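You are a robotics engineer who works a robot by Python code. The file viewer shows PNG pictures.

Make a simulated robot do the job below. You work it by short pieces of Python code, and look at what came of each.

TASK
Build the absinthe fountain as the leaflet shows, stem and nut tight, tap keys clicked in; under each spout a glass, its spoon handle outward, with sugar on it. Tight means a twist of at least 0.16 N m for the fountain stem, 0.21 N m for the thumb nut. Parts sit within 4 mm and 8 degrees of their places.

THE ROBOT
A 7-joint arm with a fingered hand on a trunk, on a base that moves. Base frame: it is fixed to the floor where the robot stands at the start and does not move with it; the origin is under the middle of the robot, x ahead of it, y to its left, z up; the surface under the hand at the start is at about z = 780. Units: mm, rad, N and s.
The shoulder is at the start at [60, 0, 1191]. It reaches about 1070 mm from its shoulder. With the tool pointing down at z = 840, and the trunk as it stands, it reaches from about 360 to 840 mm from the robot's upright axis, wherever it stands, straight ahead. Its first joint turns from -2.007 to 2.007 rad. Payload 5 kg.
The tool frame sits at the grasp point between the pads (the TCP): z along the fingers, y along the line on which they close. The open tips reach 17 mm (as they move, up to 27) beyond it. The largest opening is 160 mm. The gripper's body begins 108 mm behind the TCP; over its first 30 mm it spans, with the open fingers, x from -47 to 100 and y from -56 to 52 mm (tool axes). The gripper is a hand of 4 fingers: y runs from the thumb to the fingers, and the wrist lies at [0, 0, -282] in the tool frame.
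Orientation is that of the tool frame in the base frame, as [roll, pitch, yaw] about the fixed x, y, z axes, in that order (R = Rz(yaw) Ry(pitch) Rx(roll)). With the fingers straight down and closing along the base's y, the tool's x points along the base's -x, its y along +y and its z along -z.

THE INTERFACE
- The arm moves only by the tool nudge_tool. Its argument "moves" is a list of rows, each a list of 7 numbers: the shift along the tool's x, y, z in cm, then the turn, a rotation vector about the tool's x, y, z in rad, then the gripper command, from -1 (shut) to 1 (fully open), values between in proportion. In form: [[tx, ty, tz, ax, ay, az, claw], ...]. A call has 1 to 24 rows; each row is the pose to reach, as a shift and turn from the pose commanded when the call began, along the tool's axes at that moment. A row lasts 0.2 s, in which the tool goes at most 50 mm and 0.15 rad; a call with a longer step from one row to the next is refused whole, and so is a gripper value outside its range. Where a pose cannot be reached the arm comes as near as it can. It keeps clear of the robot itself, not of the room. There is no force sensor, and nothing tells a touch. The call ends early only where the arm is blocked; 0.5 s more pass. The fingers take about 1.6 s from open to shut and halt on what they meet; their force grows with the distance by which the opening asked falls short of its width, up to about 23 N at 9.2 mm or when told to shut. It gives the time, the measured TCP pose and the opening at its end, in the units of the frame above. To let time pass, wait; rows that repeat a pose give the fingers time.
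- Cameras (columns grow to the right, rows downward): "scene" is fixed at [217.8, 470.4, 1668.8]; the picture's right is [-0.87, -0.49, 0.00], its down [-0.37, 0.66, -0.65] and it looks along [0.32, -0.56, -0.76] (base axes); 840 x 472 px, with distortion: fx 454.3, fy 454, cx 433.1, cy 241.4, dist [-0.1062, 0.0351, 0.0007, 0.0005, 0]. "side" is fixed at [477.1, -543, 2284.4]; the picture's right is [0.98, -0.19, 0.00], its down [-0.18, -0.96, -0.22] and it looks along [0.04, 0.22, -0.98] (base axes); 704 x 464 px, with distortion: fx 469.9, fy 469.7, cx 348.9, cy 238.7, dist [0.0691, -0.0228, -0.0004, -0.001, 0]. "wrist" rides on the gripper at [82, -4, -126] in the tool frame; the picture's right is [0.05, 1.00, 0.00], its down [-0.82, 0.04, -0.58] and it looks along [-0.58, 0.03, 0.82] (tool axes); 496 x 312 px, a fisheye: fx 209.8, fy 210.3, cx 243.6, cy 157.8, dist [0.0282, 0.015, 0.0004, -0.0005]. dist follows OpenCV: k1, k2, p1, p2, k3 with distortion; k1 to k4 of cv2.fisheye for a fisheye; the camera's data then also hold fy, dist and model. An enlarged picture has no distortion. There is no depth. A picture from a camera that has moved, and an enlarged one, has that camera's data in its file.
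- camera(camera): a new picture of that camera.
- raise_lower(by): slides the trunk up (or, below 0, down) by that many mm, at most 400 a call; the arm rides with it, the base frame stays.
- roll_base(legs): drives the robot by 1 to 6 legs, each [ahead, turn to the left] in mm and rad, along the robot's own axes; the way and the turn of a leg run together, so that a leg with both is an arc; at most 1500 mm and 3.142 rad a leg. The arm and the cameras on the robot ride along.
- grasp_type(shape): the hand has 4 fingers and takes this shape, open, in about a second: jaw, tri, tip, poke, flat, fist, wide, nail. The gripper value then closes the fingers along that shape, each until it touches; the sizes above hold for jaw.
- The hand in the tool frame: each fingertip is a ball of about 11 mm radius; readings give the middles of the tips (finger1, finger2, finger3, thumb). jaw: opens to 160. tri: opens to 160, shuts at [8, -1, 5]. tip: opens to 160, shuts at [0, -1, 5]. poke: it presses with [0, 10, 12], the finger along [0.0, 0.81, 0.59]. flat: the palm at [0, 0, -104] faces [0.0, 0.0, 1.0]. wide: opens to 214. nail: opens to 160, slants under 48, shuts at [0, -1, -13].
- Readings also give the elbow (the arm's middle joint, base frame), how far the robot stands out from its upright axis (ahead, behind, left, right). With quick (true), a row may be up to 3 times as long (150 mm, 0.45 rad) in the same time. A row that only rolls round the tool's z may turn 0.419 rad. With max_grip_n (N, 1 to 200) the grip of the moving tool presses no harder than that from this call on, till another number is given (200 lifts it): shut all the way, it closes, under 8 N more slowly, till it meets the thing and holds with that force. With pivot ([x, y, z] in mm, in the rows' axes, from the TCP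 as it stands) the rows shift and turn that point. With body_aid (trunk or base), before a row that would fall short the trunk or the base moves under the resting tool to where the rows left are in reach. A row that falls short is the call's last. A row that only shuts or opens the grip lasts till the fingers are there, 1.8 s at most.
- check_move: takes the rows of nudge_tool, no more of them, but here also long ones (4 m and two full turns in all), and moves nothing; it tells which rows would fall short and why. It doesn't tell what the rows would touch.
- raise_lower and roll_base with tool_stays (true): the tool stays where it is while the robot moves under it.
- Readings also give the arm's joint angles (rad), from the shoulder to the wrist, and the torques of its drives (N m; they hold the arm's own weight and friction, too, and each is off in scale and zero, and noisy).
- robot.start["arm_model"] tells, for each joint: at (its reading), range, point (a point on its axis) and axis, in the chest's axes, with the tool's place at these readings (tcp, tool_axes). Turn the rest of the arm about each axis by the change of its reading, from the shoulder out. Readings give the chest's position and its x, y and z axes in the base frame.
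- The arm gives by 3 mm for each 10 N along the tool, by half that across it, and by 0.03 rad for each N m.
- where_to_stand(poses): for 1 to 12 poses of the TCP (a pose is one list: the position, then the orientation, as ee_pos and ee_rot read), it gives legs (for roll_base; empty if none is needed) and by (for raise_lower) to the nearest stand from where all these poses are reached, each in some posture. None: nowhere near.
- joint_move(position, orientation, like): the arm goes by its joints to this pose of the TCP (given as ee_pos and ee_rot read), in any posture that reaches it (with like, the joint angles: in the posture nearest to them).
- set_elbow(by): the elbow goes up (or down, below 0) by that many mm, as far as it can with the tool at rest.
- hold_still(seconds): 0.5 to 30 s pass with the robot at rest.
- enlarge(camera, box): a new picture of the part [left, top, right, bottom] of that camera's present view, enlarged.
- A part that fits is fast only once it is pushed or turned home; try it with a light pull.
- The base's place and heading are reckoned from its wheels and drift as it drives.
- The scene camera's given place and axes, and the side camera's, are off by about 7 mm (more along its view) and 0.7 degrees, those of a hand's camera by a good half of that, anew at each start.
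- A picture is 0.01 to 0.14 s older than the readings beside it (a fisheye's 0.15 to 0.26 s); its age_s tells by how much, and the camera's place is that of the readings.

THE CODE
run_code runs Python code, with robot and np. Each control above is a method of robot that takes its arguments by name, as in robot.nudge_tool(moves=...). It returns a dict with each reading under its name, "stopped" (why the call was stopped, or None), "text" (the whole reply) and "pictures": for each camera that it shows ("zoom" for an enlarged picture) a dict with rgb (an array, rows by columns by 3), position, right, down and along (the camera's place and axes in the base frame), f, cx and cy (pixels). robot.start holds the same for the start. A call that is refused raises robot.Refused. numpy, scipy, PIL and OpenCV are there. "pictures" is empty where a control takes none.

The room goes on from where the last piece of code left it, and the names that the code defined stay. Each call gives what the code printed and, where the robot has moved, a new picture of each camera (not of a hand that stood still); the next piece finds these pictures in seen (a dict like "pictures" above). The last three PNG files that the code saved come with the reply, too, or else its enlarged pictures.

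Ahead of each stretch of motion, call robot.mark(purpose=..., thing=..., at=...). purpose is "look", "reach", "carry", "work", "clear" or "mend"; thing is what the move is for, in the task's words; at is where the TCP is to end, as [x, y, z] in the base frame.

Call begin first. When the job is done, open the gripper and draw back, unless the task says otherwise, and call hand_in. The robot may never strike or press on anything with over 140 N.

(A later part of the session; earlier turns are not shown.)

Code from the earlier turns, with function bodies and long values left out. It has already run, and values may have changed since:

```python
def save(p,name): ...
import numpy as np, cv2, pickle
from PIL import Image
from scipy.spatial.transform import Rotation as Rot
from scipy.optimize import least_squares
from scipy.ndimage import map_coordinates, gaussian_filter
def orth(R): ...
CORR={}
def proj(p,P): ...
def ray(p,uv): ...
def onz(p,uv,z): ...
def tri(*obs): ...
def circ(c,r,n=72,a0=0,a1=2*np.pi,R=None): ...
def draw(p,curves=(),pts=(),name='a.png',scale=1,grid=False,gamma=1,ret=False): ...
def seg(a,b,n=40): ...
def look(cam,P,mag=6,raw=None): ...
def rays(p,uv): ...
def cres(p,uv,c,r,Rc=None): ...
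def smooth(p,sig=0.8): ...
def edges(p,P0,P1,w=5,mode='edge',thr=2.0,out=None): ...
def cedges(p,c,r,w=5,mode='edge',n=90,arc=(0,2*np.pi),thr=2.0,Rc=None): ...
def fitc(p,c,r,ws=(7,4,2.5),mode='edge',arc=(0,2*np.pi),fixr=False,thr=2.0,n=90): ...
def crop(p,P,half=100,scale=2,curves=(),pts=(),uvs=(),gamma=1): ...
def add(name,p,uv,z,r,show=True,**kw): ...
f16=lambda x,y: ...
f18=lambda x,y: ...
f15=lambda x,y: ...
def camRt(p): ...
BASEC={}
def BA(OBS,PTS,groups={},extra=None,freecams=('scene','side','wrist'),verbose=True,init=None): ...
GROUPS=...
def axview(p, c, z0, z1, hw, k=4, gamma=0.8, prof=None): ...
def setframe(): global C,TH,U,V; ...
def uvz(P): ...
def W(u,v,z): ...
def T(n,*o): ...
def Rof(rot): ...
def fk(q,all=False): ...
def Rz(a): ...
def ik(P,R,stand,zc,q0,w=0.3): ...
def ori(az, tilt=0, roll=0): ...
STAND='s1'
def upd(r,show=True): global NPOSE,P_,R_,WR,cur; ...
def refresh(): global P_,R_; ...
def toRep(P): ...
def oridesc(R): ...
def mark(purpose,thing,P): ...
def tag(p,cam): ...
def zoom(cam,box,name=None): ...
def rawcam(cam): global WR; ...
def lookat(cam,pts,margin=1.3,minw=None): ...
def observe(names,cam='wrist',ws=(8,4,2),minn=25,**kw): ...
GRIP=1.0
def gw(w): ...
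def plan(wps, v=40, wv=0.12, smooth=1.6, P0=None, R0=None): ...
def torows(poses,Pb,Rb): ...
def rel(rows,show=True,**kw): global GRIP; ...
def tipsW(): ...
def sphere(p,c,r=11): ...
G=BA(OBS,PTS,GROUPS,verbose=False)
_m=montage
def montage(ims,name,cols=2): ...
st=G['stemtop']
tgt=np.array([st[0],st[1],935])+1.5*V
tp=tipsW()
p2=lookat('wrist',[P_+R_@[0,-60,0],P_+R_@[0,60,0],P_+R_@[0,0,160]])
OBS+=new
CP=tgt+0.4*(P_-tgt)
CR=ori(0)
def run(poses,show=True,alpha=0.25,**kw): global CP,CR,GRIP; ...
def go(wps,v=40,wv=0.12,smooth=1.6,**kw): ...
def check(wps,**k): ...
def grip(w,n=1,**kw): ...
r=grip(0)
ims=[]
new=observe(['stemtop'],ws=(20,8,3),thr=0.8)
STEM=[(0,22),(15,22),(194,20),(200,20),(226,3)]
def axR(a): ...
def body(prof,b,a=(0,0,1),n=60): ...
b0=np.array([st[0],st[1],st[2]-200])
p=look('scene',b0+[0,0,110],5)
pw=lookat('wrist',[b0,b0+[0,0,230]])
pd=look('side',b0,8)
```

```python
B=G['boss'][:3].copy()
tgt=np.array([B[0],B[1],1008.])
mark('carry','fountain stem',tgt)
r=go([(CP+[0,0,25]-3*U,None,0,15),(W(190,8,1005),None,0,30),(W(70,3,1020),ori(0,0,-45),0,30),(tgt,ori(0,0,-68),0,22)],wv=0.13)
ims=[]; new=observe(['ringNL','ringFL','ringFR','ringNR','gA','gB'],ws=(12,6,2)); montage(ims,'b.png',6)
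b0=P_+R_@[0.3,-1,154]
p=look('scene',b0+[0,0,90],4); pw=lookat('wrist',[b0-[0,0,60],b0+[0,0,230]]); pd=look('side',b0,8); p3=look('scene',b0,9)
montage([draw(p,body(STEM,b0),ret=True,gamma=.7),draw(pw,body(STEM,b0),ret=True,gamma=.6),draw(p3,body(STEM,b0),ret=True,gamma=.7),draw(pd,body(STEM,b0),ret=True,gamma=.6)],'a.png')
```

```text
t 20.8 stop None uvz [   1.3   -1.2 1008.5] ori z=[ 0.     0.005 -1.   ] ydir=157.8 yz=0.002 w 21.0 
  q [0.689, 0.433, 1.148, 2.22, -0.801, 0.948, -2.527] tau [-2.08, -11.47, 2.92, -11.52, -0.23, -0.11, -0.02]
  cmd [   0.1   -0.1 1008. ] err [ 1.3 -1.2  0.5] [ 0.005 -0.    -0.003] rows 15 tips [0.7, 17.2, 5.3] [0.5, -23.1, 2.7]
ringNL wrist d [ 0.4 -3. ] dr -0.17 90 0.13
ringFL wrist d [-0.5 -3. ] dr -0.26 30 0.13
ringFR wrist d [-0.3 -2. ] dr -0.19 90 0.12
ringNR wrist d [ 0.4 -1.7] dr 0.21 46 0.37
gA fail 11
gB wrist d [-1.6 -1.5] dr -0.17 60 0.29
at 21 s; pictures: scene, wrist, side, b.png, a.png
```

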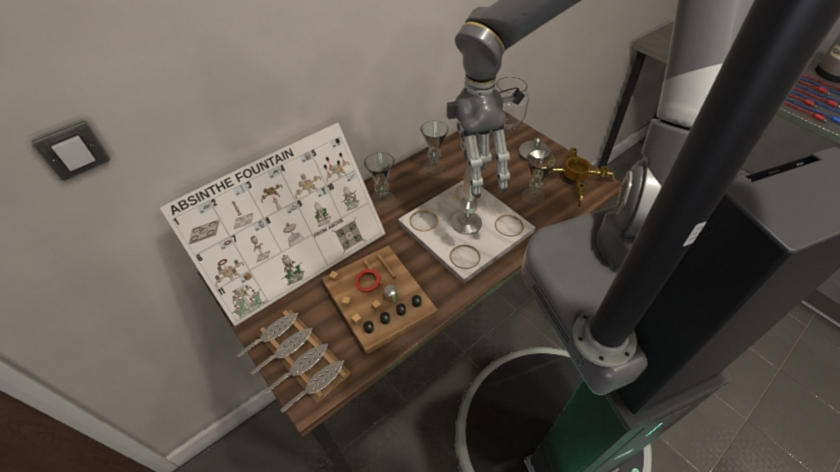

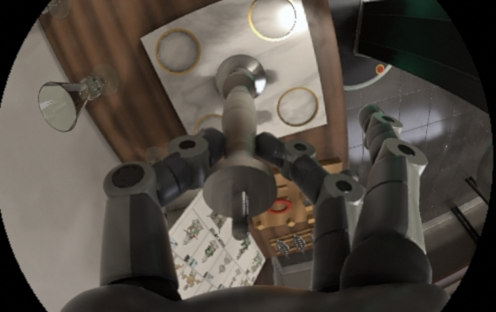

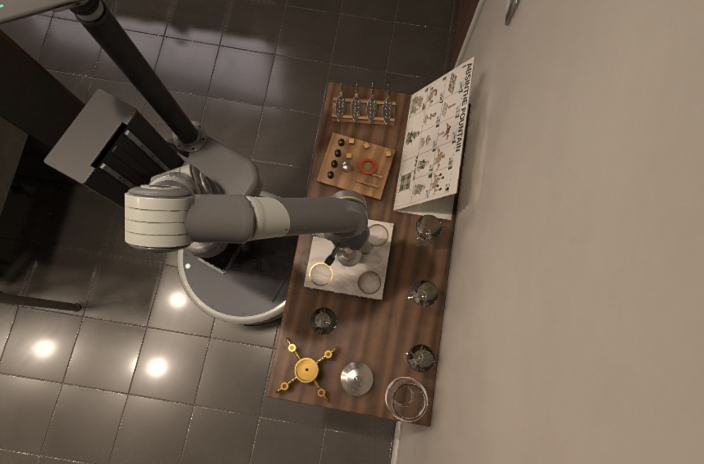

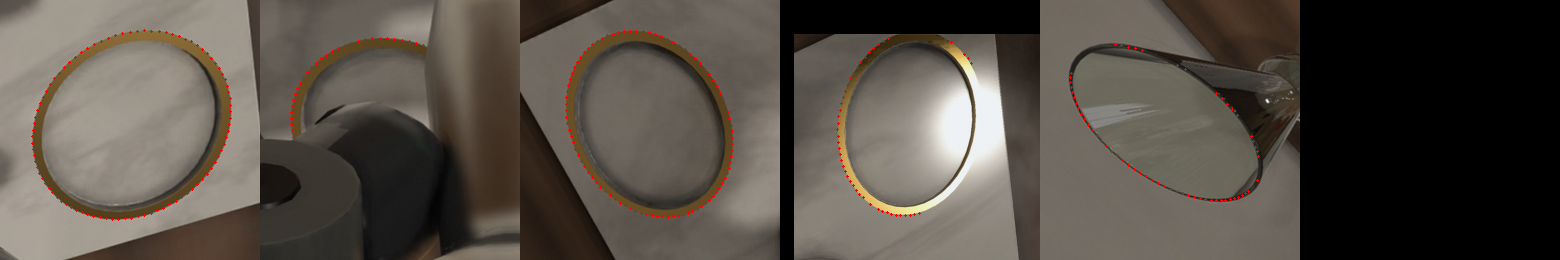

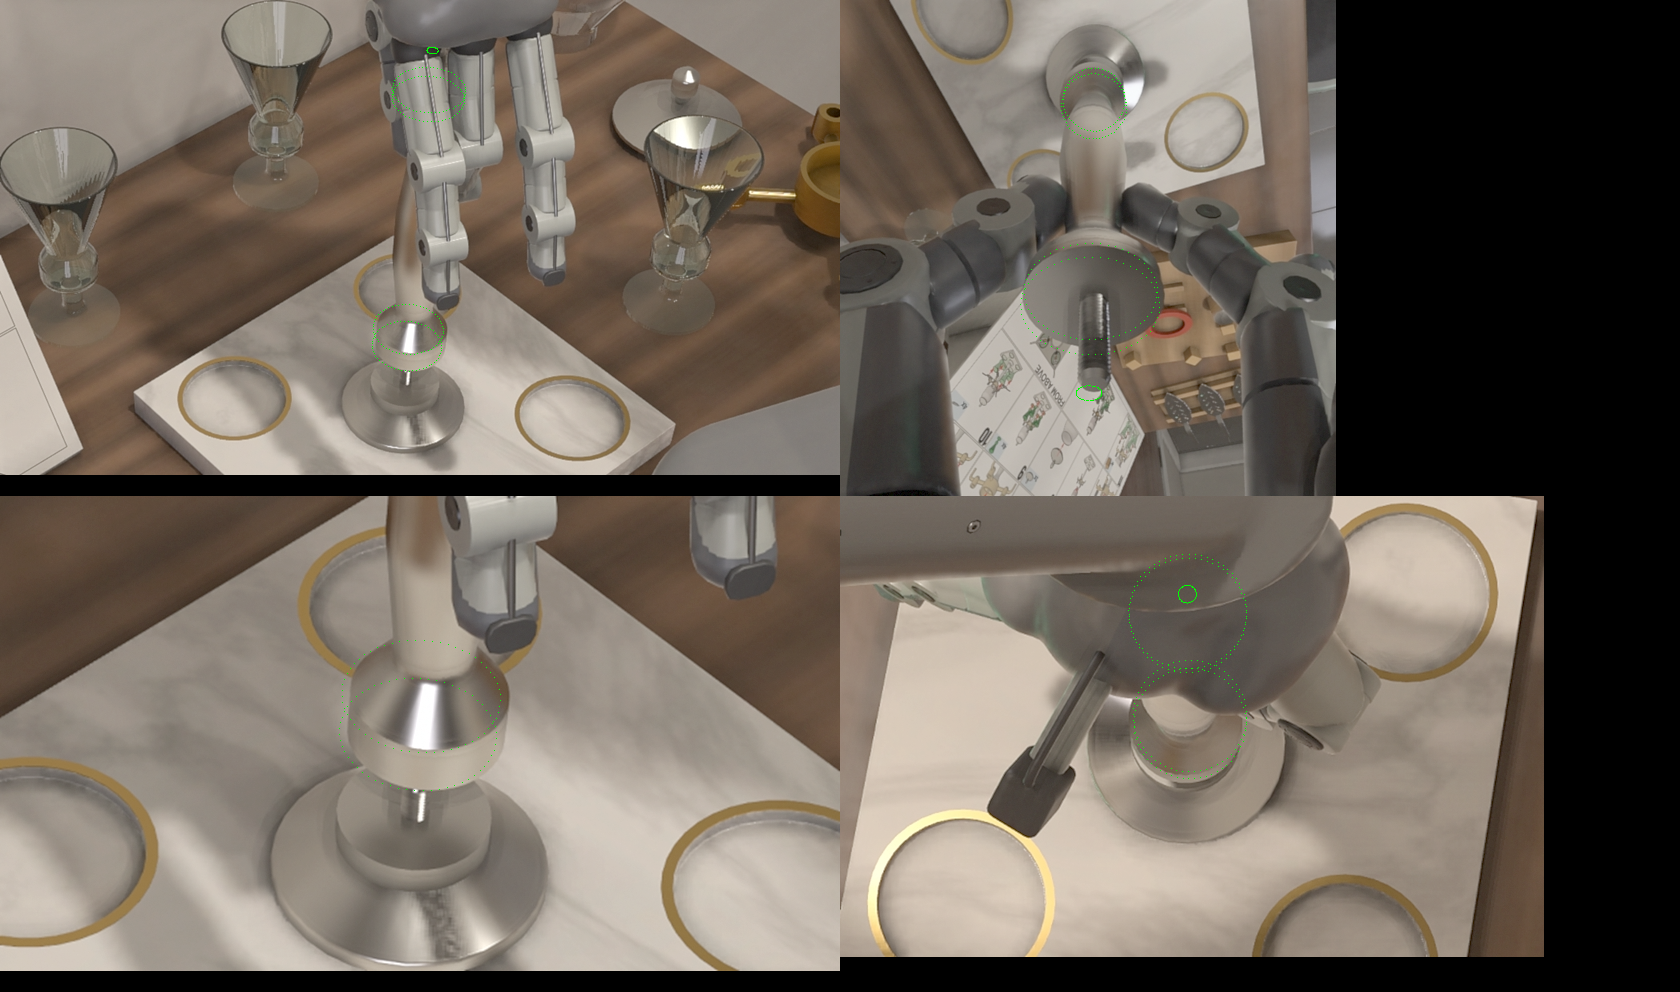

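```python
WOBS={}   # pose id -> list of (name, fit)
for n,f in OBS:
    if f['p']['cam']=='wrist' and f['p'].get('pose'): WOBS.setdefault(f['p']['pose'],[]).append((n,f))
def posefix(obs,sp=1.0,sr=0.002,verbose=True):
    pid=obs[0][1]['p']['pose']; WOBS[pid]=obs
    def fn(x):
        CORR[pid]=x*[1,1,1,1e-3,1e-3,1e-3]
        return np.concatenate([cres(f['p'],f['uv'][::3],G[n][:3],G[n][3])/(max(f['rms'],.2)*4) for n,f in obs]+[x[:3]/sp,x[3:]/(sr*1e3)])
    s=least_squares(fn,np.zeros(6)); fn(s.x)
    if verbose: print('posefix',pid,s.x.round(1),'rms',np.sqrt(np.mean(s.fun[:-6]**2)).round(2))
def toolpose(p):
    # true tool pose implied by the (corrected) wrist picture p
    Rc,tc=camRt(p); q=dict(p); q['pose']=None; R1,t1=camRt(q); b=BASEC[p['stand']]
    Pt=Rz(b[2])@p['tcp'][0]+[b[0],b[1],0]; Rt=Rz(b[2])@p['tcp'][1]; dR=Rc@R1.T
    return tc+dR@(Pt-t1),dR@Rt
def handeye(verbose=True):
    ids=sorted(WOBS); obs=[(n,f) for k in ids for n,f in WOBS[k]]
    x0=np.r_[CORR['wrist']*[1,1,1,1e3,1e3,1e3],BASEC[STAND]*[1,1,1e3],np.concatenate([CORR.get(k,np.zeros(6))*[1,1,1,1e3,1e3,1e3] for k in ids])]
    sc=np.array([1,1,1,1e-3,1e-3,1e-3])
    # first the true camera pose for each picture set, then a linear-sized fit
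    true={}
    for k in ids:
        p=WOBS[k][0][1]['p']
        def fn(x):
            CORR[k]=x*sc
            return np.concatenate([cres(f['p'],f['uv'][::3],G[n][:3],G[n][3])/(max(f['rms'],.2)*4) for n,f in WOBS[k]]+[x/30])
        if '_true' not in p:
            s=least_squares(fn,np.zeros(6)); fn(s.x); p['_true']=(camRt(p),np.linalg.inv(s.jac.T@s.jac))
        true[k]=p['_true']
    def fn(x):
        CORR['wrist']=x[:6]*sc; BASEC[STAND]=x[6:9]*[1,1,1e-3]; out=[x[:6]/[2.5,2.5,3,6,6,6]]
        for k in ids:
            q=dict(WOBS[k][0][1]['p']); q['pose']=None; R1,t1=camRt(q); (Rc,tc),cov=true[k]
            d=np.r_[R1.T@(tc-t1),1e3*Rot.from_matrix(R1.T@Rc).as_rotvec()]
            Lw=np.linalg.cholesky(np.linalg.inv(cov+np.diag([.8,.8,.8,2,2,2])**2)); out.append(Lw.T@d)
        return np.concatenate(out)
    s=least_squares(fn,x0[:9]); fn(s.x)
    if verbose: print('handeye',s.x.round(1),'+-',np.sqrt(np.diag(np.linalg.inv(s.jac.T@s.jac))).round(1),'rms',np.sqrt(np.mean(s.fun**2)).round(2))
    for k in ids: posefix(WOBS[k],verbose=False)
def recal():
    global CP,CR
    b=BASEC[STAND].copy(); handeye(); b2=BASEC[STAND]
    CP=Rz(b2[2]-b[2])@(CP-[b[0],b[1],0])+[b2[0],b2[1],0]; CR=Rz(b2[2]-b[2])@CR; refresh()
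del WOBS['p04']
posefix([o for o in new if o[0].startswith('ring')]); recal()
for k in WOBS: print(k,CORR[k]*[1,1,1,1e3,1e3,1e3])
def fitbody(specs,b,a=(0,0,1),ws=(10,5,2.5),sa=0.05,sb=(20,20,20),name=None,half=110):
    # specs: (pic,z,r,mode,arc) ; arc in degrees about the direction facing the camera (None: all round)
    x0=np.r_[b,a[0],a[1]]; x=x0.copy()
    for w in ws:
        E=[]
        for p,z,r,mode,arc in specs:
            Rc=axR([x[3],x[4],1]); c=x[:3]+Rc[:,2]*z; t=(camRt(p)[1]-c)@Rc; a0=np.arctan2(t[1],t[0])
            ar=(0,2*np.pi) if arc is None else (a0+np.radians(arc[0]),a0+np.radians(arc[1]))
            E.append(cedges(p,c,r,w,mode,60,ar,0.8,Rc))
        def fn(x):
            Rc=axR([x[3],x[4],1])
            return np.concatenate([cres(s[0],uv,x[:3]+Rc[:,2]*s[1],s[2],Rc) for s,uv in zip(specs,E) if len(uv)]+[(x[:3]-x0[:3])/np.array(sb),(x[3:]-x0[3:])/sa])
        x=least_squares(fn,x,loss='cauchy',f_scale=max(.7,w/5),x_scale=[1,1,1,.01,.01]).x
    Rc=axR([x[3],x[4],1]); L=[]
    for s,uv in zip(specs,E):
        c=x[:3]+Rc[:,2]*s[1]; e=cres(s[0],uv,c,s[2],Rc) if len(uv) else np.array([9.])
        print('   ',s[0]['cam'],s[1],s[2],'in',int((abs(e)<1).sum()),'/',len(uv),'med',np.median(e).round(2))
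        cc=circ(c,s[2],60,R=Rc); h=np.abs(proj(s[0],cc)-proj(s[0],c)).max()*1.4
        L.append(crop(s[0],c,h,160/h,[cc],uvs=[uv],gamma=.7))
    if name: montage(L,name,5)
    print('  base',uvz(x[:3]).round(2),'lean(u,v)',(np.r_[x[3],x[4],0]@Rz(TH))[:2].round(4))
    return x[:3],Rc[:,2]
pf=lookat('wrist',circ(b0+[0,0,200],26)); pb=lookat('wrist',circ(b0,24))
bS,aS=fitbody([(p3,0,22,'edge',(-85,85)),(p3,14,22,'edge',(-100,100)),(pd,14,22,'edge',(-70,70)),(pd,0,22,'edge',(-50,50)),(pf,200,20,'edge',None),(pb,0,22,'edge',(-85,85))],b0+[-1.5,-1,-1],ws=(12,6,3,2),name='a.png')
Pt,Rt=toolpose(pf); print('tool',uvz(Pt),oridesc(Rt),'foot in tool',(bS-Pt)@Rt,'top',(bS+200*aS-Pt)@Rt, 'boss',uvz(B),'CP',uvz(CP))
```

```text
posefix p06 [ 1.6  1.4 -0.8 -2.2  0.7 -1.3] rms 0.45
handeye [ 1.1  1.5  0.2  4.4  6.7  3.2 -1.9 -2.1 18.3] +- [1.  0.9 0.7 1.3 2.4 3.2 1.8 2.2 3.7] rms 0.48
p01 [-0.127 -0.346  0.087  0.749  0.597  0.724]
p03 [ 0.073  0.192  0.239  1.112 -0.028  0.641]
p06 [ 0.174  0.322 -0.301 -1.312  0.141 -1.024]
    scene 0 22 in 57 / 58 med 0.0
    scene 14 22 in 17 / 26 med -0.29
    side 14 22 in 33 / 48 med 0.78
    side 0 22 in 58 / 58 med -0.36
    wrist 200 20 in 20 / 27 med -0.07
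    wrist 0 22 in 51 / 55 med -0.12
  base [  0.83  -2.99 854.62] lean(u,v) [-0.009  0.006]
tool [  -0.856   -1.578 1009.041] z=[ 0.001  0.006 -1.   ] ydir=158.0 yz=0.001 foot in tool [  1.663  -2.274 154.416] top [ -0.009   0.047 -45.563] boss [  0.07   -0.062 824.281] CP [  -1.711   -0.995 1008.125]
at 21 s; pictures: a.png
```

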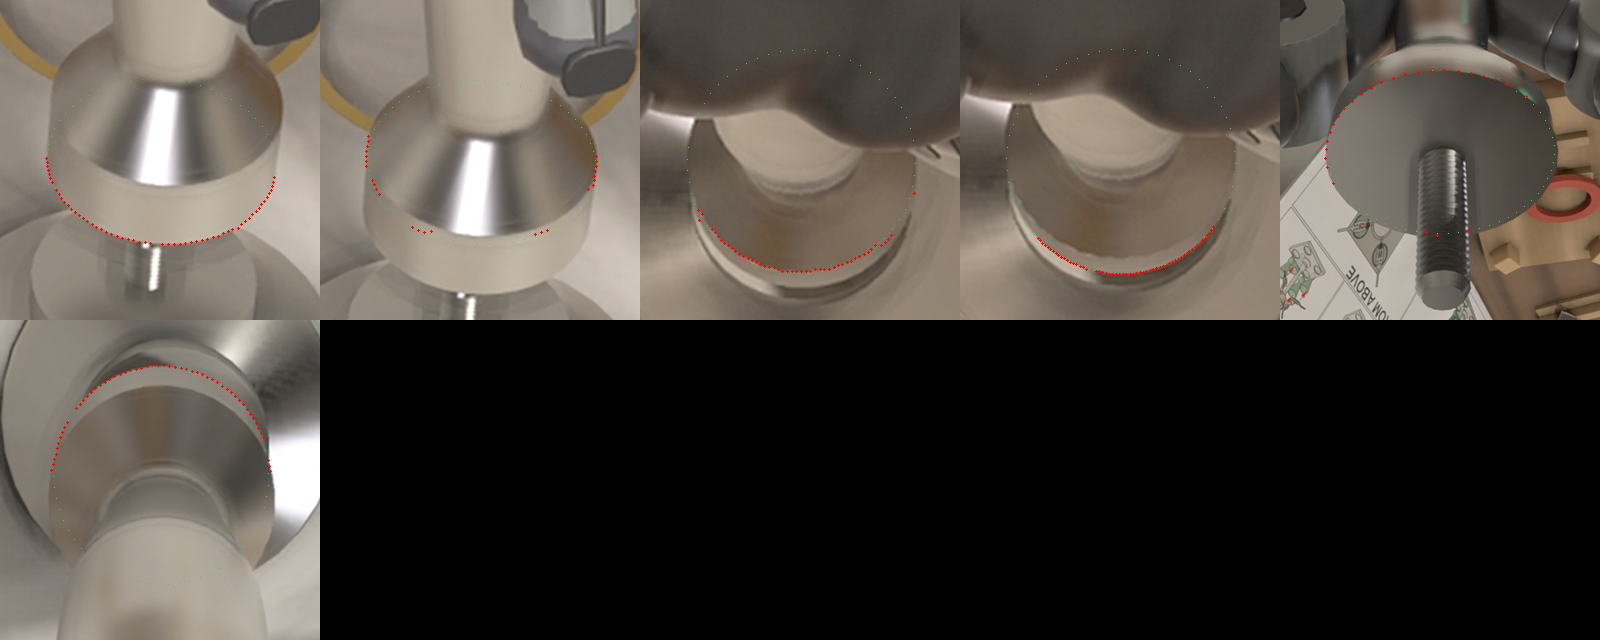

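```python
def alignto(b,a,bt,at=(0,0,1)):
    # commanded pose that takes the held body (base b, axis a) to base bt, axis at
    dR=axR(at)@axR(a).T
    return np.array(bt)+dR@(CP-b),dR@CR
Pn,Rn=alignto(bS,aS,[B[0],B[1],843.])
mark('carry','fountain stem',Pn-[0,0,11])
r=go([(Pn,Rn,0,8),(Pn-[0,0,11],Rn,0,4)])
def stemfit(zb,name='a.png',rings=('ringNL','ringFL','ringFR','ringNR'),side=True,ws=(12,6,3,2)):
    global ims
    ims=[]; o=observe(rings,ws=(12,6,2),minn=40)
    if o: posefix(o)
    b0=np.array([B[0],B[1],zb]); p3=look('scene',b0,9); pd=look('side',b0,8); pf=lookat('wrist',circ(b0+[0,0,200],26)); pb=lookat('wrist',circ(b0,24))
    sp=[(p3,0,22,'edge',(-85,85)),(p3,14,22,'edge',(-100,100)),(pf,200,20,'edge',None),(pb,0,22,'edge',(-85,85))]+([(pd,14,22,'edge',(-70,70))] if side else [])
    b,a=fitbody(sp,b0,ws=ws,name=name)
    Pt,Rt=toolpose(pf); print('tool',uvz(Pt).round(1),oridesc(Rt),'foot in tool',((b-Pt)@Rt).round(1),'top',((b+200*a-Pt)@Rt).round(1))
    return b,a
bS,aS=stemfit(834)
```

```text
t 22.4 stop None uvz [ -0.4  -0.2 983.7] ori z=[-0.008  0.011 -1.   ] ydir=158.2 yz=0.012 w 20.9 
  q [0.616, 0.489, 1.077, 2.227, -0.852, 0.904, -2.459] tau [-1.48, -13.07, 3.12, -10.81, -0.39, -0.19, -0.01]
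  cmd [ -1.1   1.1 985.5] err [ 0.7 -1.3 -1.8] [ 0.004 -0.001  0.002] rows 6 tips [0.7, 17.2, 5.3] [0.5, -23.1, 2.7]
ringNL wrist d [ 0.1 -0.5] dr 0.18 90 0.14
ringFL fail 29
ringFR wrist d [ 0.4 -1.5] dr 0.32 90 0.13
ringNR wrist d [-0.5 -0.6] dr 0.62 41 0.33
posefix p07 [ 0.1 -0.8  1.6 -2.   2.2 -0.3] rms 0.64
    scene 0 22 in 7 / 14 med -0.81
    scene 14 22 in 41 / 53 med 0.47
    wrist 200 20 in 48 / 53 med 0.18
    wrist 0 22 in 43 / 51 med -0.45
    side 14 22 in 16 / 41 med 0.98
  base [ -0.02  -0.35 831.31] lean(u,v) [-0.001 -0.001]
tool [ -0.7   0.5 982.1] z=[-0.009  0.013 -1.   ] ydir=158.3 yz=0.013 foot in tool [  1.8  -2.9 150.8] top [  0.3  -0.1 -49.2]
at 22 s; pictures: scene, wrist, side, a.png
```

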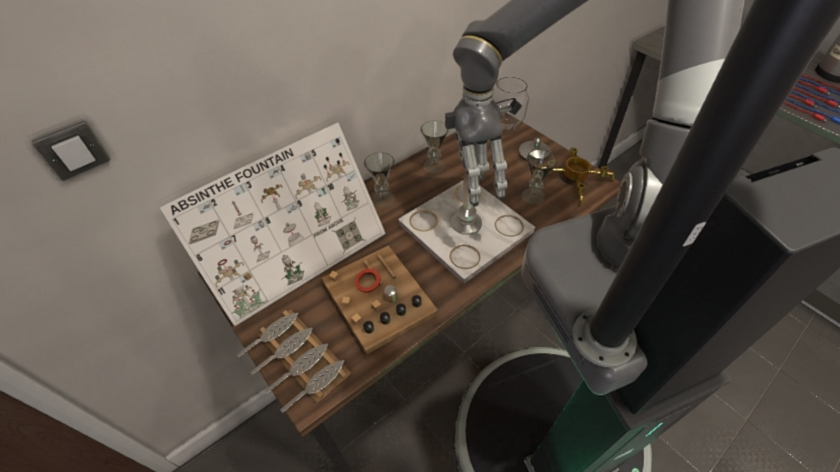

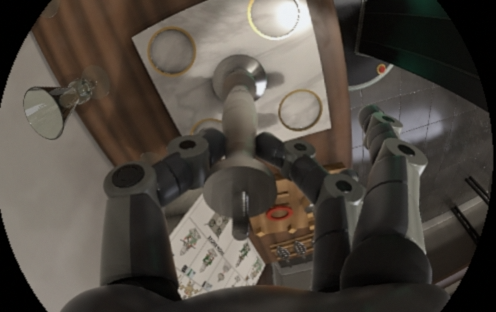

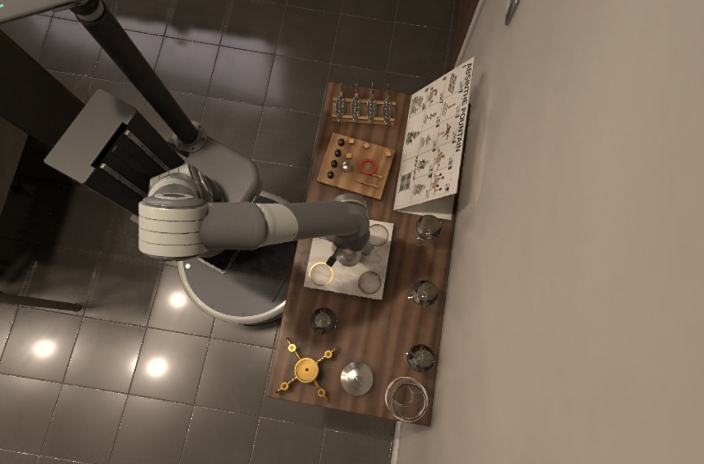

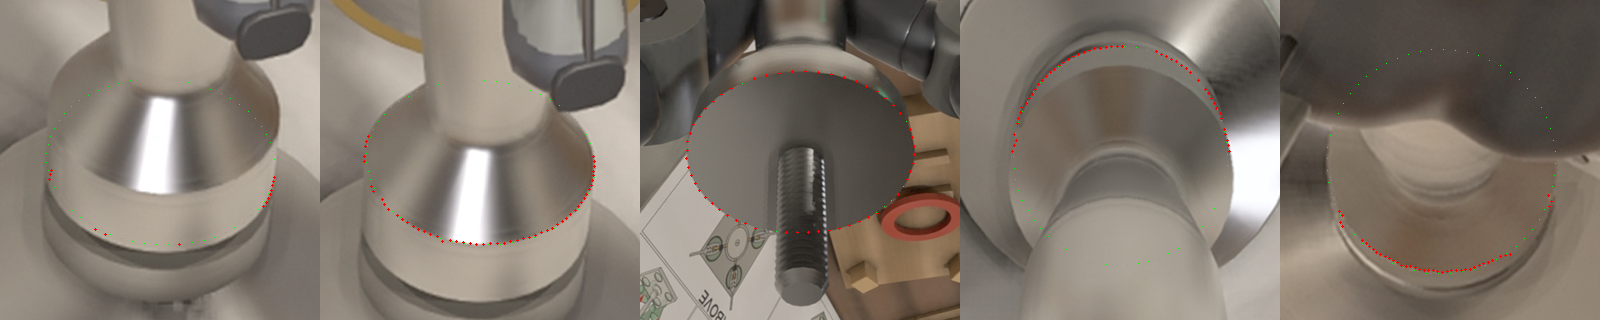

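```python
def toolpic(p):
    # wrist picture with its pose given in the tool frame
    q=dict(p); q['pose']=None; q['stand']=None; Rc,tc=camRt(q); Pt,Rt=p['tcp']; Rl=Rt.T@Rc
    o={k:p[k] for k in ('rgb','f','cx','cy')}; o.update(position=Rt.T@(tc-Pt),right=Rl[:,0],down=Rl[:,1],along=Rl[:,2],cam='tool'); return o
def fitc3(p,c,r,ws=(20,8,3,2),mode='edge',arc=(0,2*np.pi),thr=0.8,Rc=None):
    x=np.array(c,float)
    for w in ws:
        uv=cedges(p,x,r,w,mode,90,arc,thr,Rc)
        x=least_squares(lambda x:np.r_[cres(p,uv,x,r,Rc),(x-c)*0.02],x,loss='cauchy',f_scale=max(.6,w/5)).x
    e=cres(p,uv,x,r,Rc); return x,int((abs(e)<1).sum()),uv
pf2=lookat('wrist',circ([B[0],B[1],1030],26))
for q in (pf,pf2): print(fitc3(toolpic(q),[0,0,-46.5],20)[:2])
def gapview(name='a.png',cams=('scene','wrist')):
    L=[axview(look(c,B,12 if c=='scene' else 8),B,780,860,32,10,gamma=.9) for c in cams]; montage(L,name,2); return L
L=gapview()
```

```text
(array([  1.182,   0.202, -47.303]), 81)
(array([  0.148,  -0.087, -49.273]), 65)
at 22 s; pictures: a.png
```

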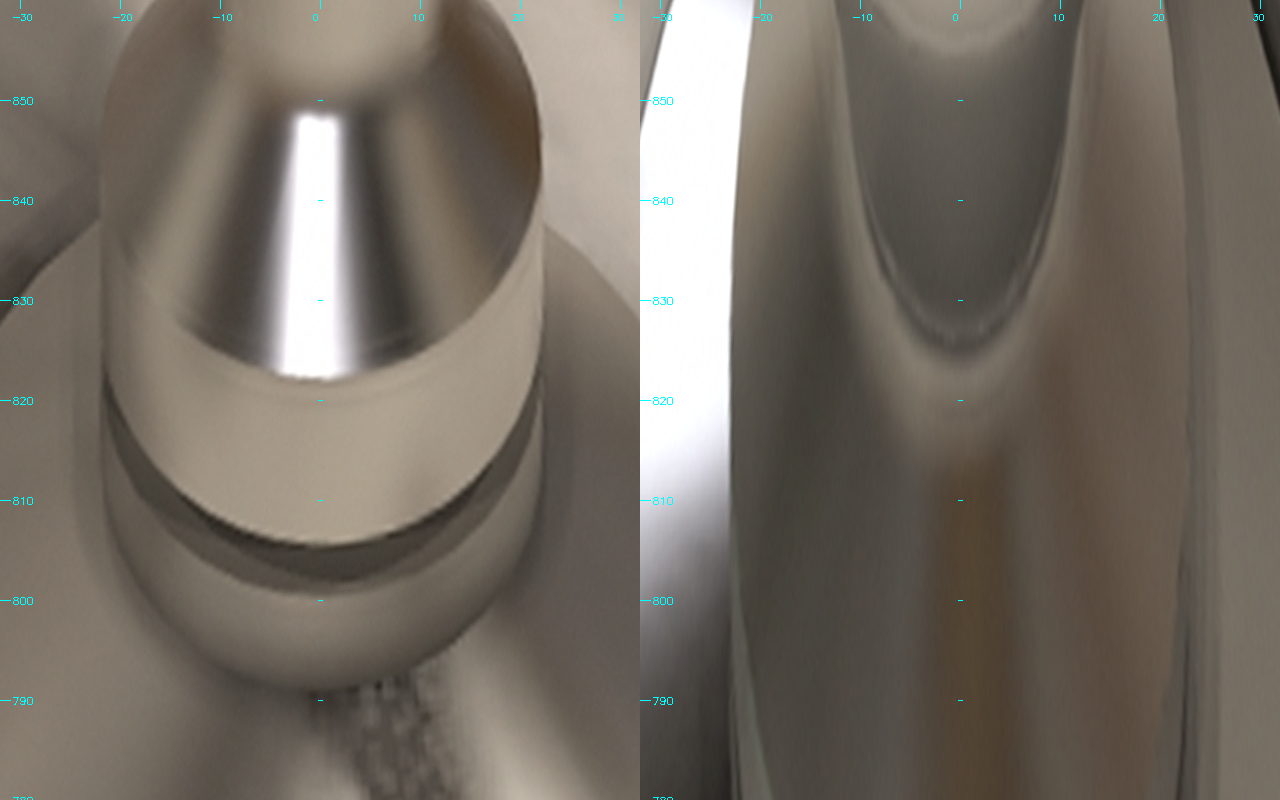

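```python
def spinposes(ang,dz=0,step=0.35,g=None,ax=None,P0=None,R0=None):
    ax=B if ax is None else ax; P0=CP if P0 is None else P0; R0=CR if R0 is None else R0
    n=int(np.ceil(abs(ang)/step))+1; w=np.ones(n); w[0]=w[-1]=.5; s=np.cumsum(w)/w.sum(); c=np.array([ax[0],ax[1],0])
    return [(c+Rz(-ang*k)@(P0-c)+[0,0,dz*k],Rz(-ang*k)@R0,GRIP if g is None else g) for k in s]
mark('work','fountain stem',CP-[0,0,1.3])
try: r=run(spinposes(5.2,-1.3,0.33),alpha=0)
except robot.Refused as e: print('refused',e)
L=gapview(cams=('scene',))
pf2=lookat('wrist',circ([B[0],B[1],1030],26)); print(fitc3(toolpic(pf2),[0,0,-48],20)[:2])
```

```text
t 26.4 stop None uvz [ -1.   -1.3 983.1] ori z=[-0.009 -0.005 -1.   ] ydir=-139.8 yz=0.010 w 20.4 
  q [-0.269, 0.265, 0.068, 2.225, -0.236, 0.768, 2.262] tau [-2.56, -16.79, -2.13, -11.13, -0.24, 0.09, -0.01]
  cmd [ -1.1  -0.6 983.8] err [ 0.1 -0.7 -0.7] [-0.001 -0.003  0.   ] rows 17 tips [0.1, 17.7, 6.5] [0.5, -23.1, 2.7]
(array([  1.984,  -0.453, -47.381]), 86)
at 26 s; pictures: scene, wrist, side, a.png
```

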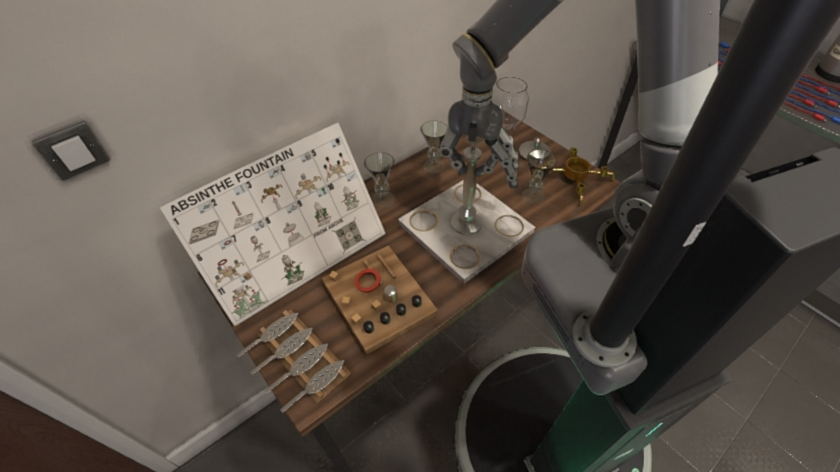

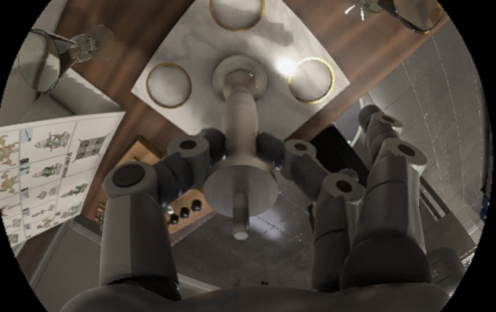

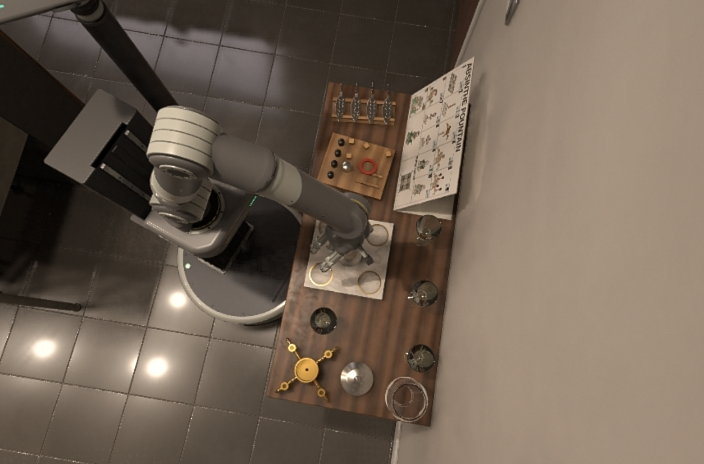

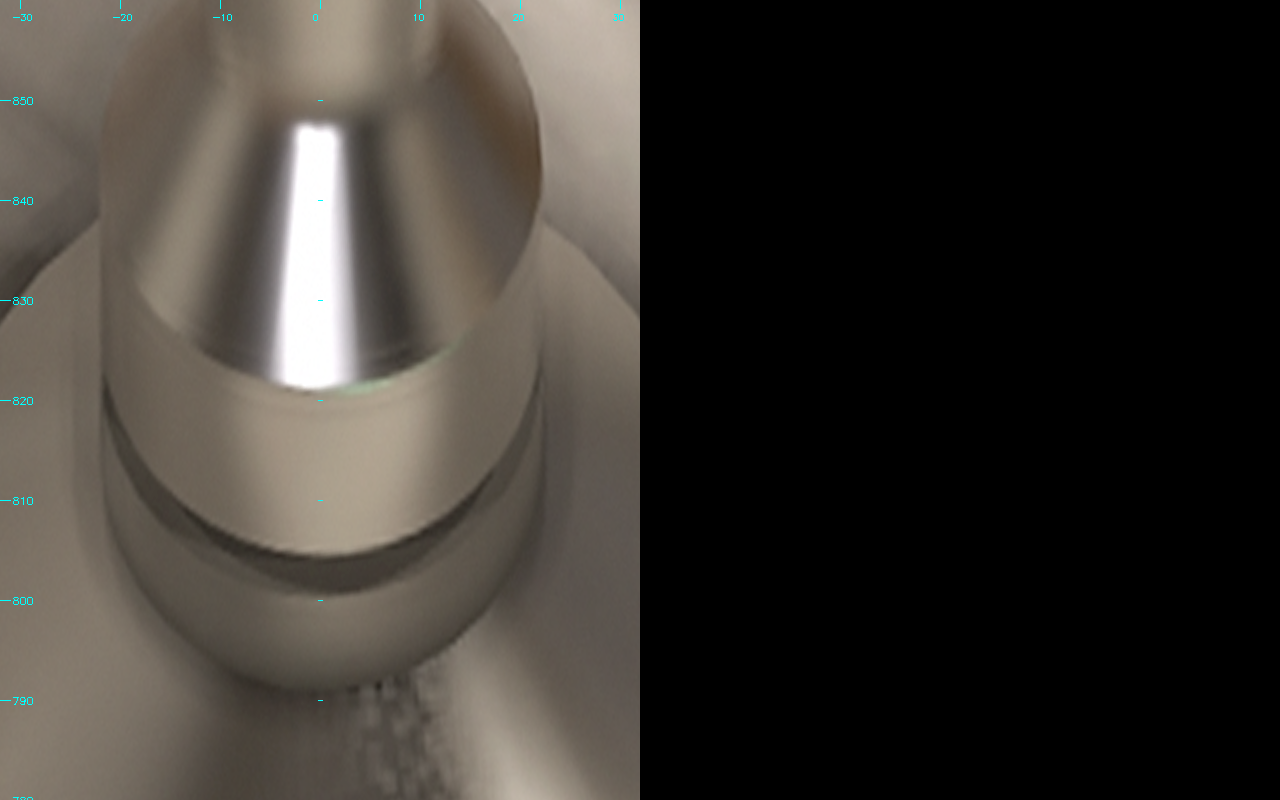

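```python
ims=[]; o=observe(['ringNL','ringFL','ringFR','gA'],ws=(12,6,2),minn=40); posefix(o); recal()
Pt,Rt=toolpose(o[0][1]['p']); print(uvz(Pt),oridesc(Rt),uvz(CP),oridesc(CR))
def vert(R):
    y=R[:,1].copy(); y[2]=0; y/=np.linalg.norm(y); z=np.array([0,0,-1.]); return np.array([np.cross(y,z),y,z]).T
def gapnow():
    im=axview(look('scene',B,12),B,790,830,8,10,gamma=1).astype(float).mean(2)[:,50:72].mean(1); g=np.diff(gaussian_filter(im,1.5))
    k=np.argmin(g[200:320])+200; return 830-(k+.5)/10-800.5
print('gap',gapnow())
def unwind(ang,w=40,z=None,yoff=1.5,step=0.38):
    R1=vert(CR); P1=np.array([B[0],B[1],CP[2] if z is None else z])+yoff*R1[:,1]
    return [(CP,CR,gw(w))]+[((CP+P1)/2,Rot.from_matrix(np.array([CR,R1])).mean().as_matrix(),gw(w))]+spinposes(-ang,0,step,gw(w),P0=P1,R0=R1)
r=run(unwind(5.7,z=981))
print('gap',gapnow())
ims=[]; o=observe(['ringNL','ringFL','ringFR','ringNR'],ws=(12,6,2),minn=40); posefix(o); recal()
Pt,Rt=toolpose(o[0][1]['p']); print(uvz(Pt),oridesc(Rt),uvz(CP),oridesc(CR))
pf2=lookat('wrist',circ([B[0],B[1],1030],26)); print(fitc3(toolpic(pf2),[0,-1,-48],20)[:2])
L=gapview(cams=('scene',))
```

```text
ringNL fail 7
ringFL wrist d [-0.2 -2.7] dr 0.05 90 0.14
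ringFR wrist d [-0.5 -2.7] dr 0.11 61 0.2
gA wrist d [ 0.2 -3.2] dr 0.13 69 0.3
posefix p08 [-1.3  1.4  1.6 -0.6  0.6 -2.1] rms 0.39
handeye [-0.1  1.6  0.8  4.2  6.5  4.  -3.  -1.8 19.8] +- [0.6 0.5 0.4 1.1 2.2 3.  1.3 1.9 3.5] rms 0.67
[ -2.123   0.13  983.074] z=[-0.008 -0.004 -1.   ] ydir=-139.6 yz=0.009 [ -2.119   0.213 983.776] z=[-0.011 -0.004 -1.   ] ydir=-139.7 yz=0.011
gap 4.149999999999977
t 31.2 stop None uvz [  0.2   0.2 979.5] ori z=[ 0.001  0.002 -1.   ] ydir=-172.8 yz=-0.002 w 41.8 
  q [0.672, 0.553, 1.157, 2.232, -0.974, 0.942, -2.885] tau [-2.16, -12.56, 3.43, -9.57, -0.17, 0.12, 0.01]
  cmd [ -1.4  -0.2 981. ] err [ 1.6  0.5 -1.5] [ 0.002 -0.001  0.005] rows 18 tips [1.0, 29.9, 5.8] [0.5, -31.8, 4.2]
gap 4.149999999999977
ringNL fail 4
ringFL wrist d [-6.3 10.7] dr 0.1 58 0.17
ringFR fail None
ringNR wrist d [  4.2 -10.6] dr -3.39 90 0.2
posefix p09 [-12.5   7.3  -1.7  16.3  -8.3 104.1] rms 7.26
handeye [-4.6  0.7 -1.9 10.  16.2 17.6  3.7  6.7 10.7] +- [0.5 0.5 0.4 1.  2.2 3.  1.3 1.9 3.5] rms 9.77
[ 11.042   8.807 982.208] z=[-0.043 -0.019 -0.999] ydir=-177.6 yz=0.044 [  1.694   4.809 980.625] z=[ 0.     0.001 -1.   ] ydir=-173.6 yz=-0.000
(array([  3.297,  -2.59 , -53.285]), 53)
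at 31 s; pictures: scene, wrist, side, a.png
```

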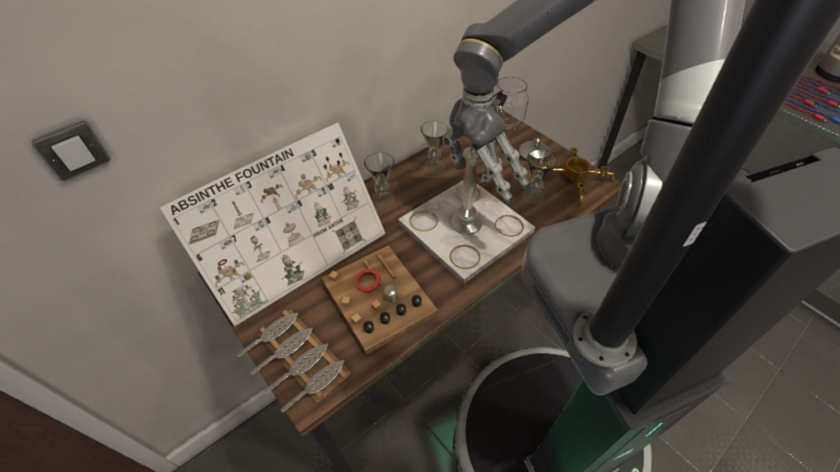

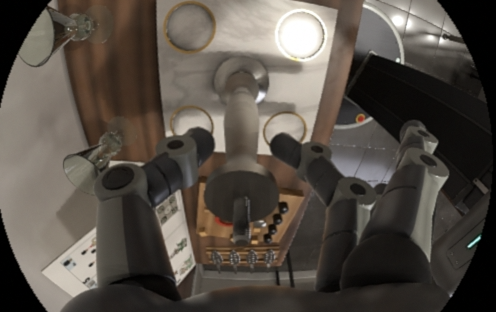

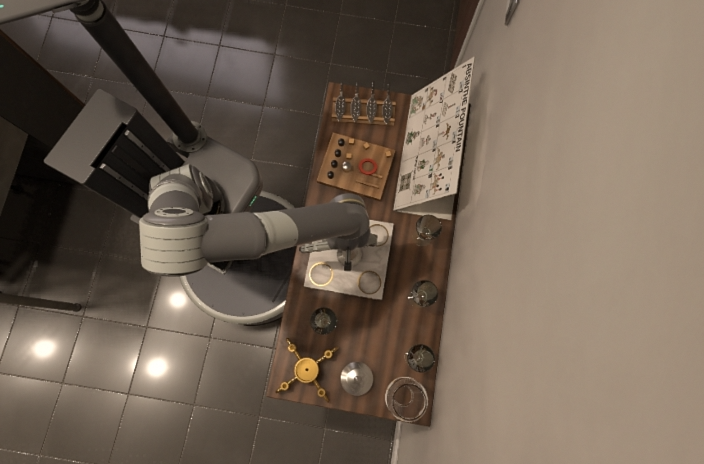

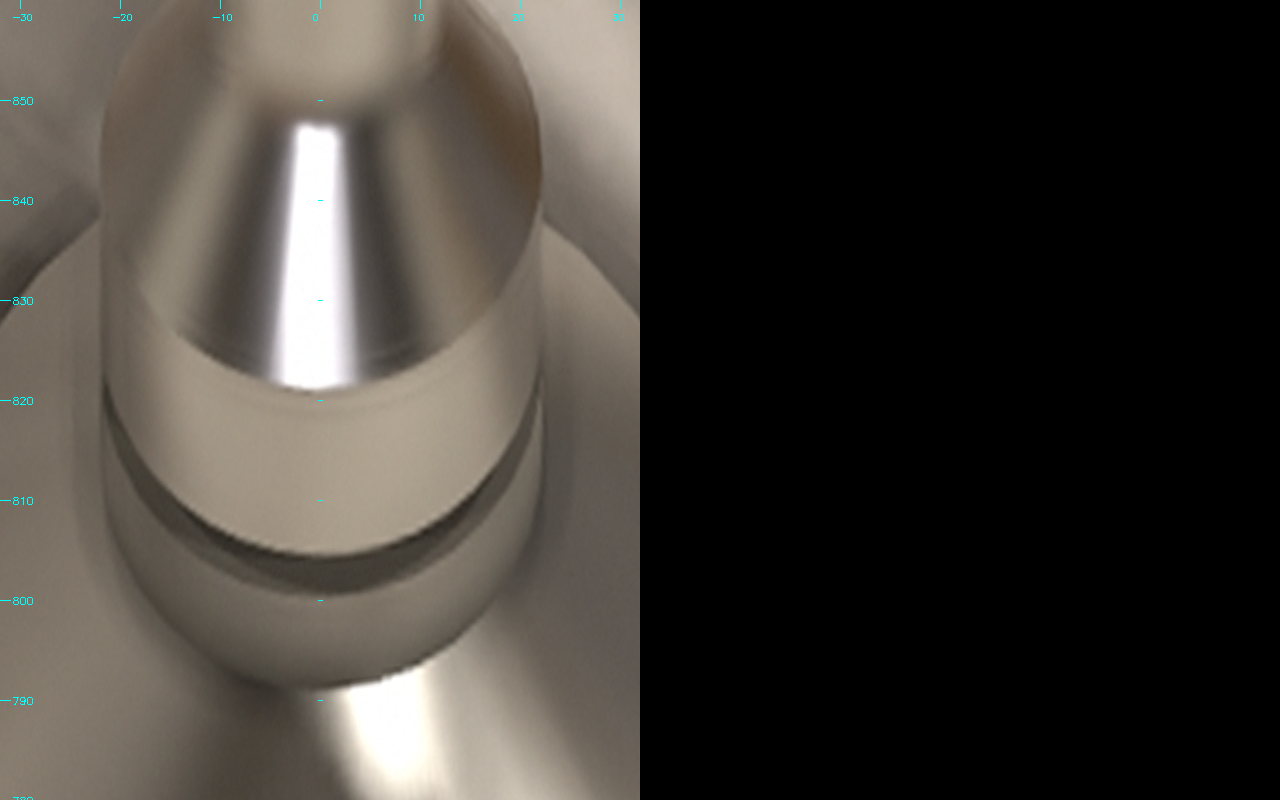

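```python
del WOBS['p09']; CORR.pop('p09'); recal(); print(uvz(CP),oridesc(CR))
ims=[]; o=observe(['ringNL','ringFL','ringFR'],'scene',ws=(5,3,2))
WR=None; raw=rawcam('wrist'); print(raw['age_s'],raw['position'],seen['wrist']['position'],raw['along'],seen['wrist']['along'])
rc=[circ(G[k][:3],G[k][3]) for k in GROUPS['ring']+['gA','gB']]
pz=lookat('wrist',np.vstack(rc[:4]))
montage([draw(raw,rc,ret=True,scale=2),draw(pz,rc,ret=True,scale=1.3)],'a.png')
```

```text
handeye [-0.1  1.6  0.8  4.2  6.5  4.  -3.  -1.8 19.8] +- [0.6 0.5 0.4 1.1 2.2 3.  1.3 1.9 3.5] rms 0.67
[ -1.022  -0.125 980.625] z=[ 0.     0.001 -1.   ] ydir=-173.0 yz=-0.000
ringNL scene d [ 0.1 -0.2] dr -0.01 90 0.14
ringFL scene d [-0.1 -0. ] dr 0.02 90 0.12
ringFR scene d [ 0. -0.] dr 0.04 65 0.15
0.237 [ 501.7 -356.3 1106.8] [ 501.7 -356.3 1106.8] [ 0.117  0.567 -0.815] [ 0.117  0.567 -0.815]
at 31 s; pictures: a.png
```

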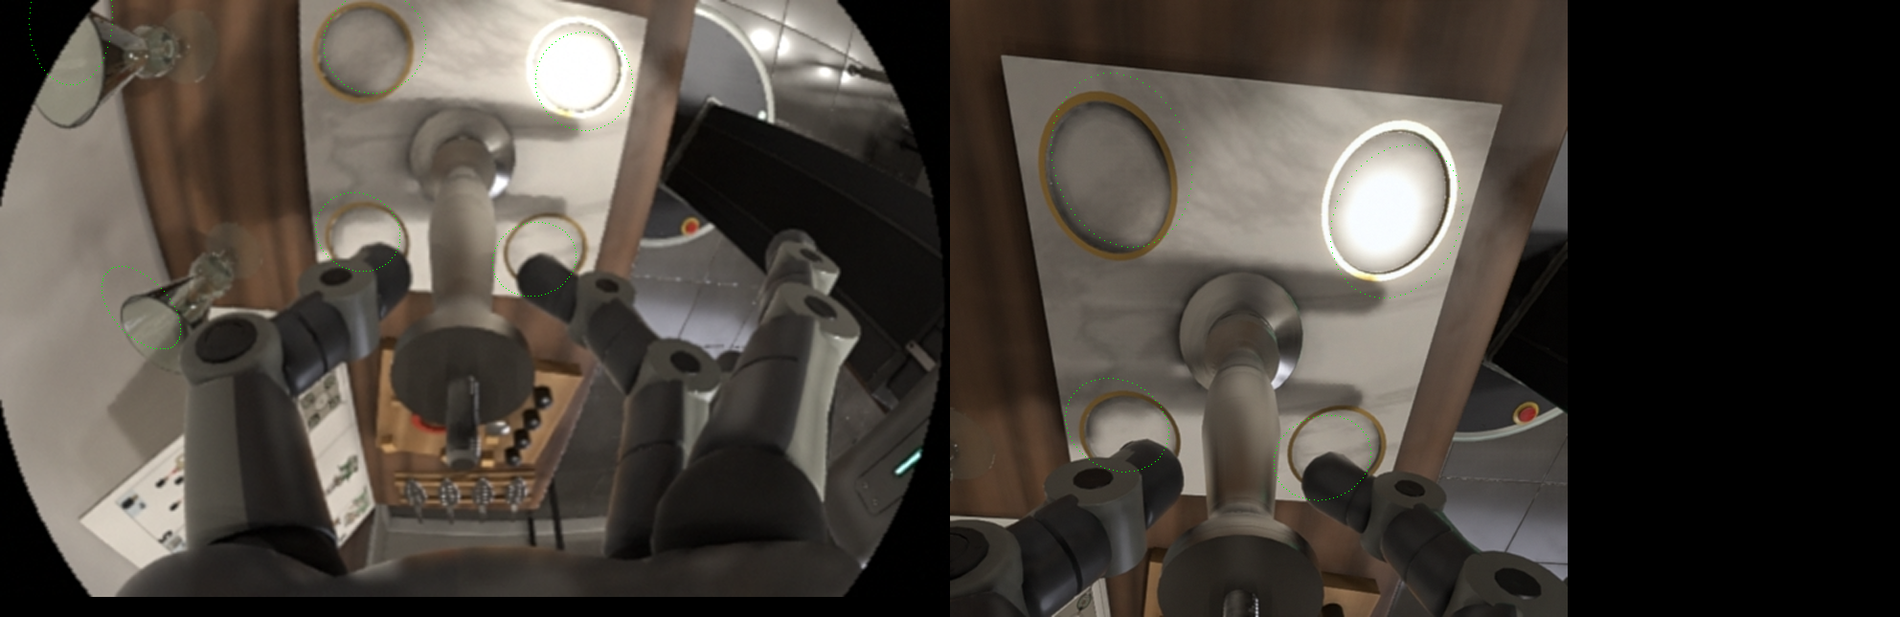

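```python
r=upd(robot.hold_still(seconds=0.5))
ims=[]; o=observe(['ringNL','ringFL','ringFR','gA','gB'],ws=(12,6,2),minn=40); posefix(o)
pf2=lookat('wrist',circ([B[0],B[1],1030],26)); print(fitc3(toolpic(pf2),[0,-1,-48],20)[:2])
montage(ims,'a.png',5)
```

```text
t 31.7 stop None uvz [  0.3   0.3 979.4] ori z=[ 0.001  0.001 -1.   ] ydir=-173.0 yz=-0.002 w 41.8 
  q [0.67, 0.553, 1.155, 2.232, -0.972, 0.941, -2.878] tau [-1.92, -13.02, 3.59, -9.23, -0.12, 0.04, 0.0]
ringNL wrist d [-0.3 -0.4] dr 0.02 57 0.14
ringFL wrist d [-0.3 -0.3] dr -0.0 62 0.13
ringFR wrist d [-0.3 -0.2] dr 0.08 90 0.16
gA wrist d [ 0.  -0.4] dr 0.21 63 0.38
gB wrist d [ 0.2 -0.9] dr 0.3 49 0.24
posefix p10 [-1.   0.3  0.3  0.2  1.9  1.2] rms 0.51
(array([  0.366,   0.659, -50.637]), 82)
at 32 s; pictures: scene, wrist, side, a.png
```

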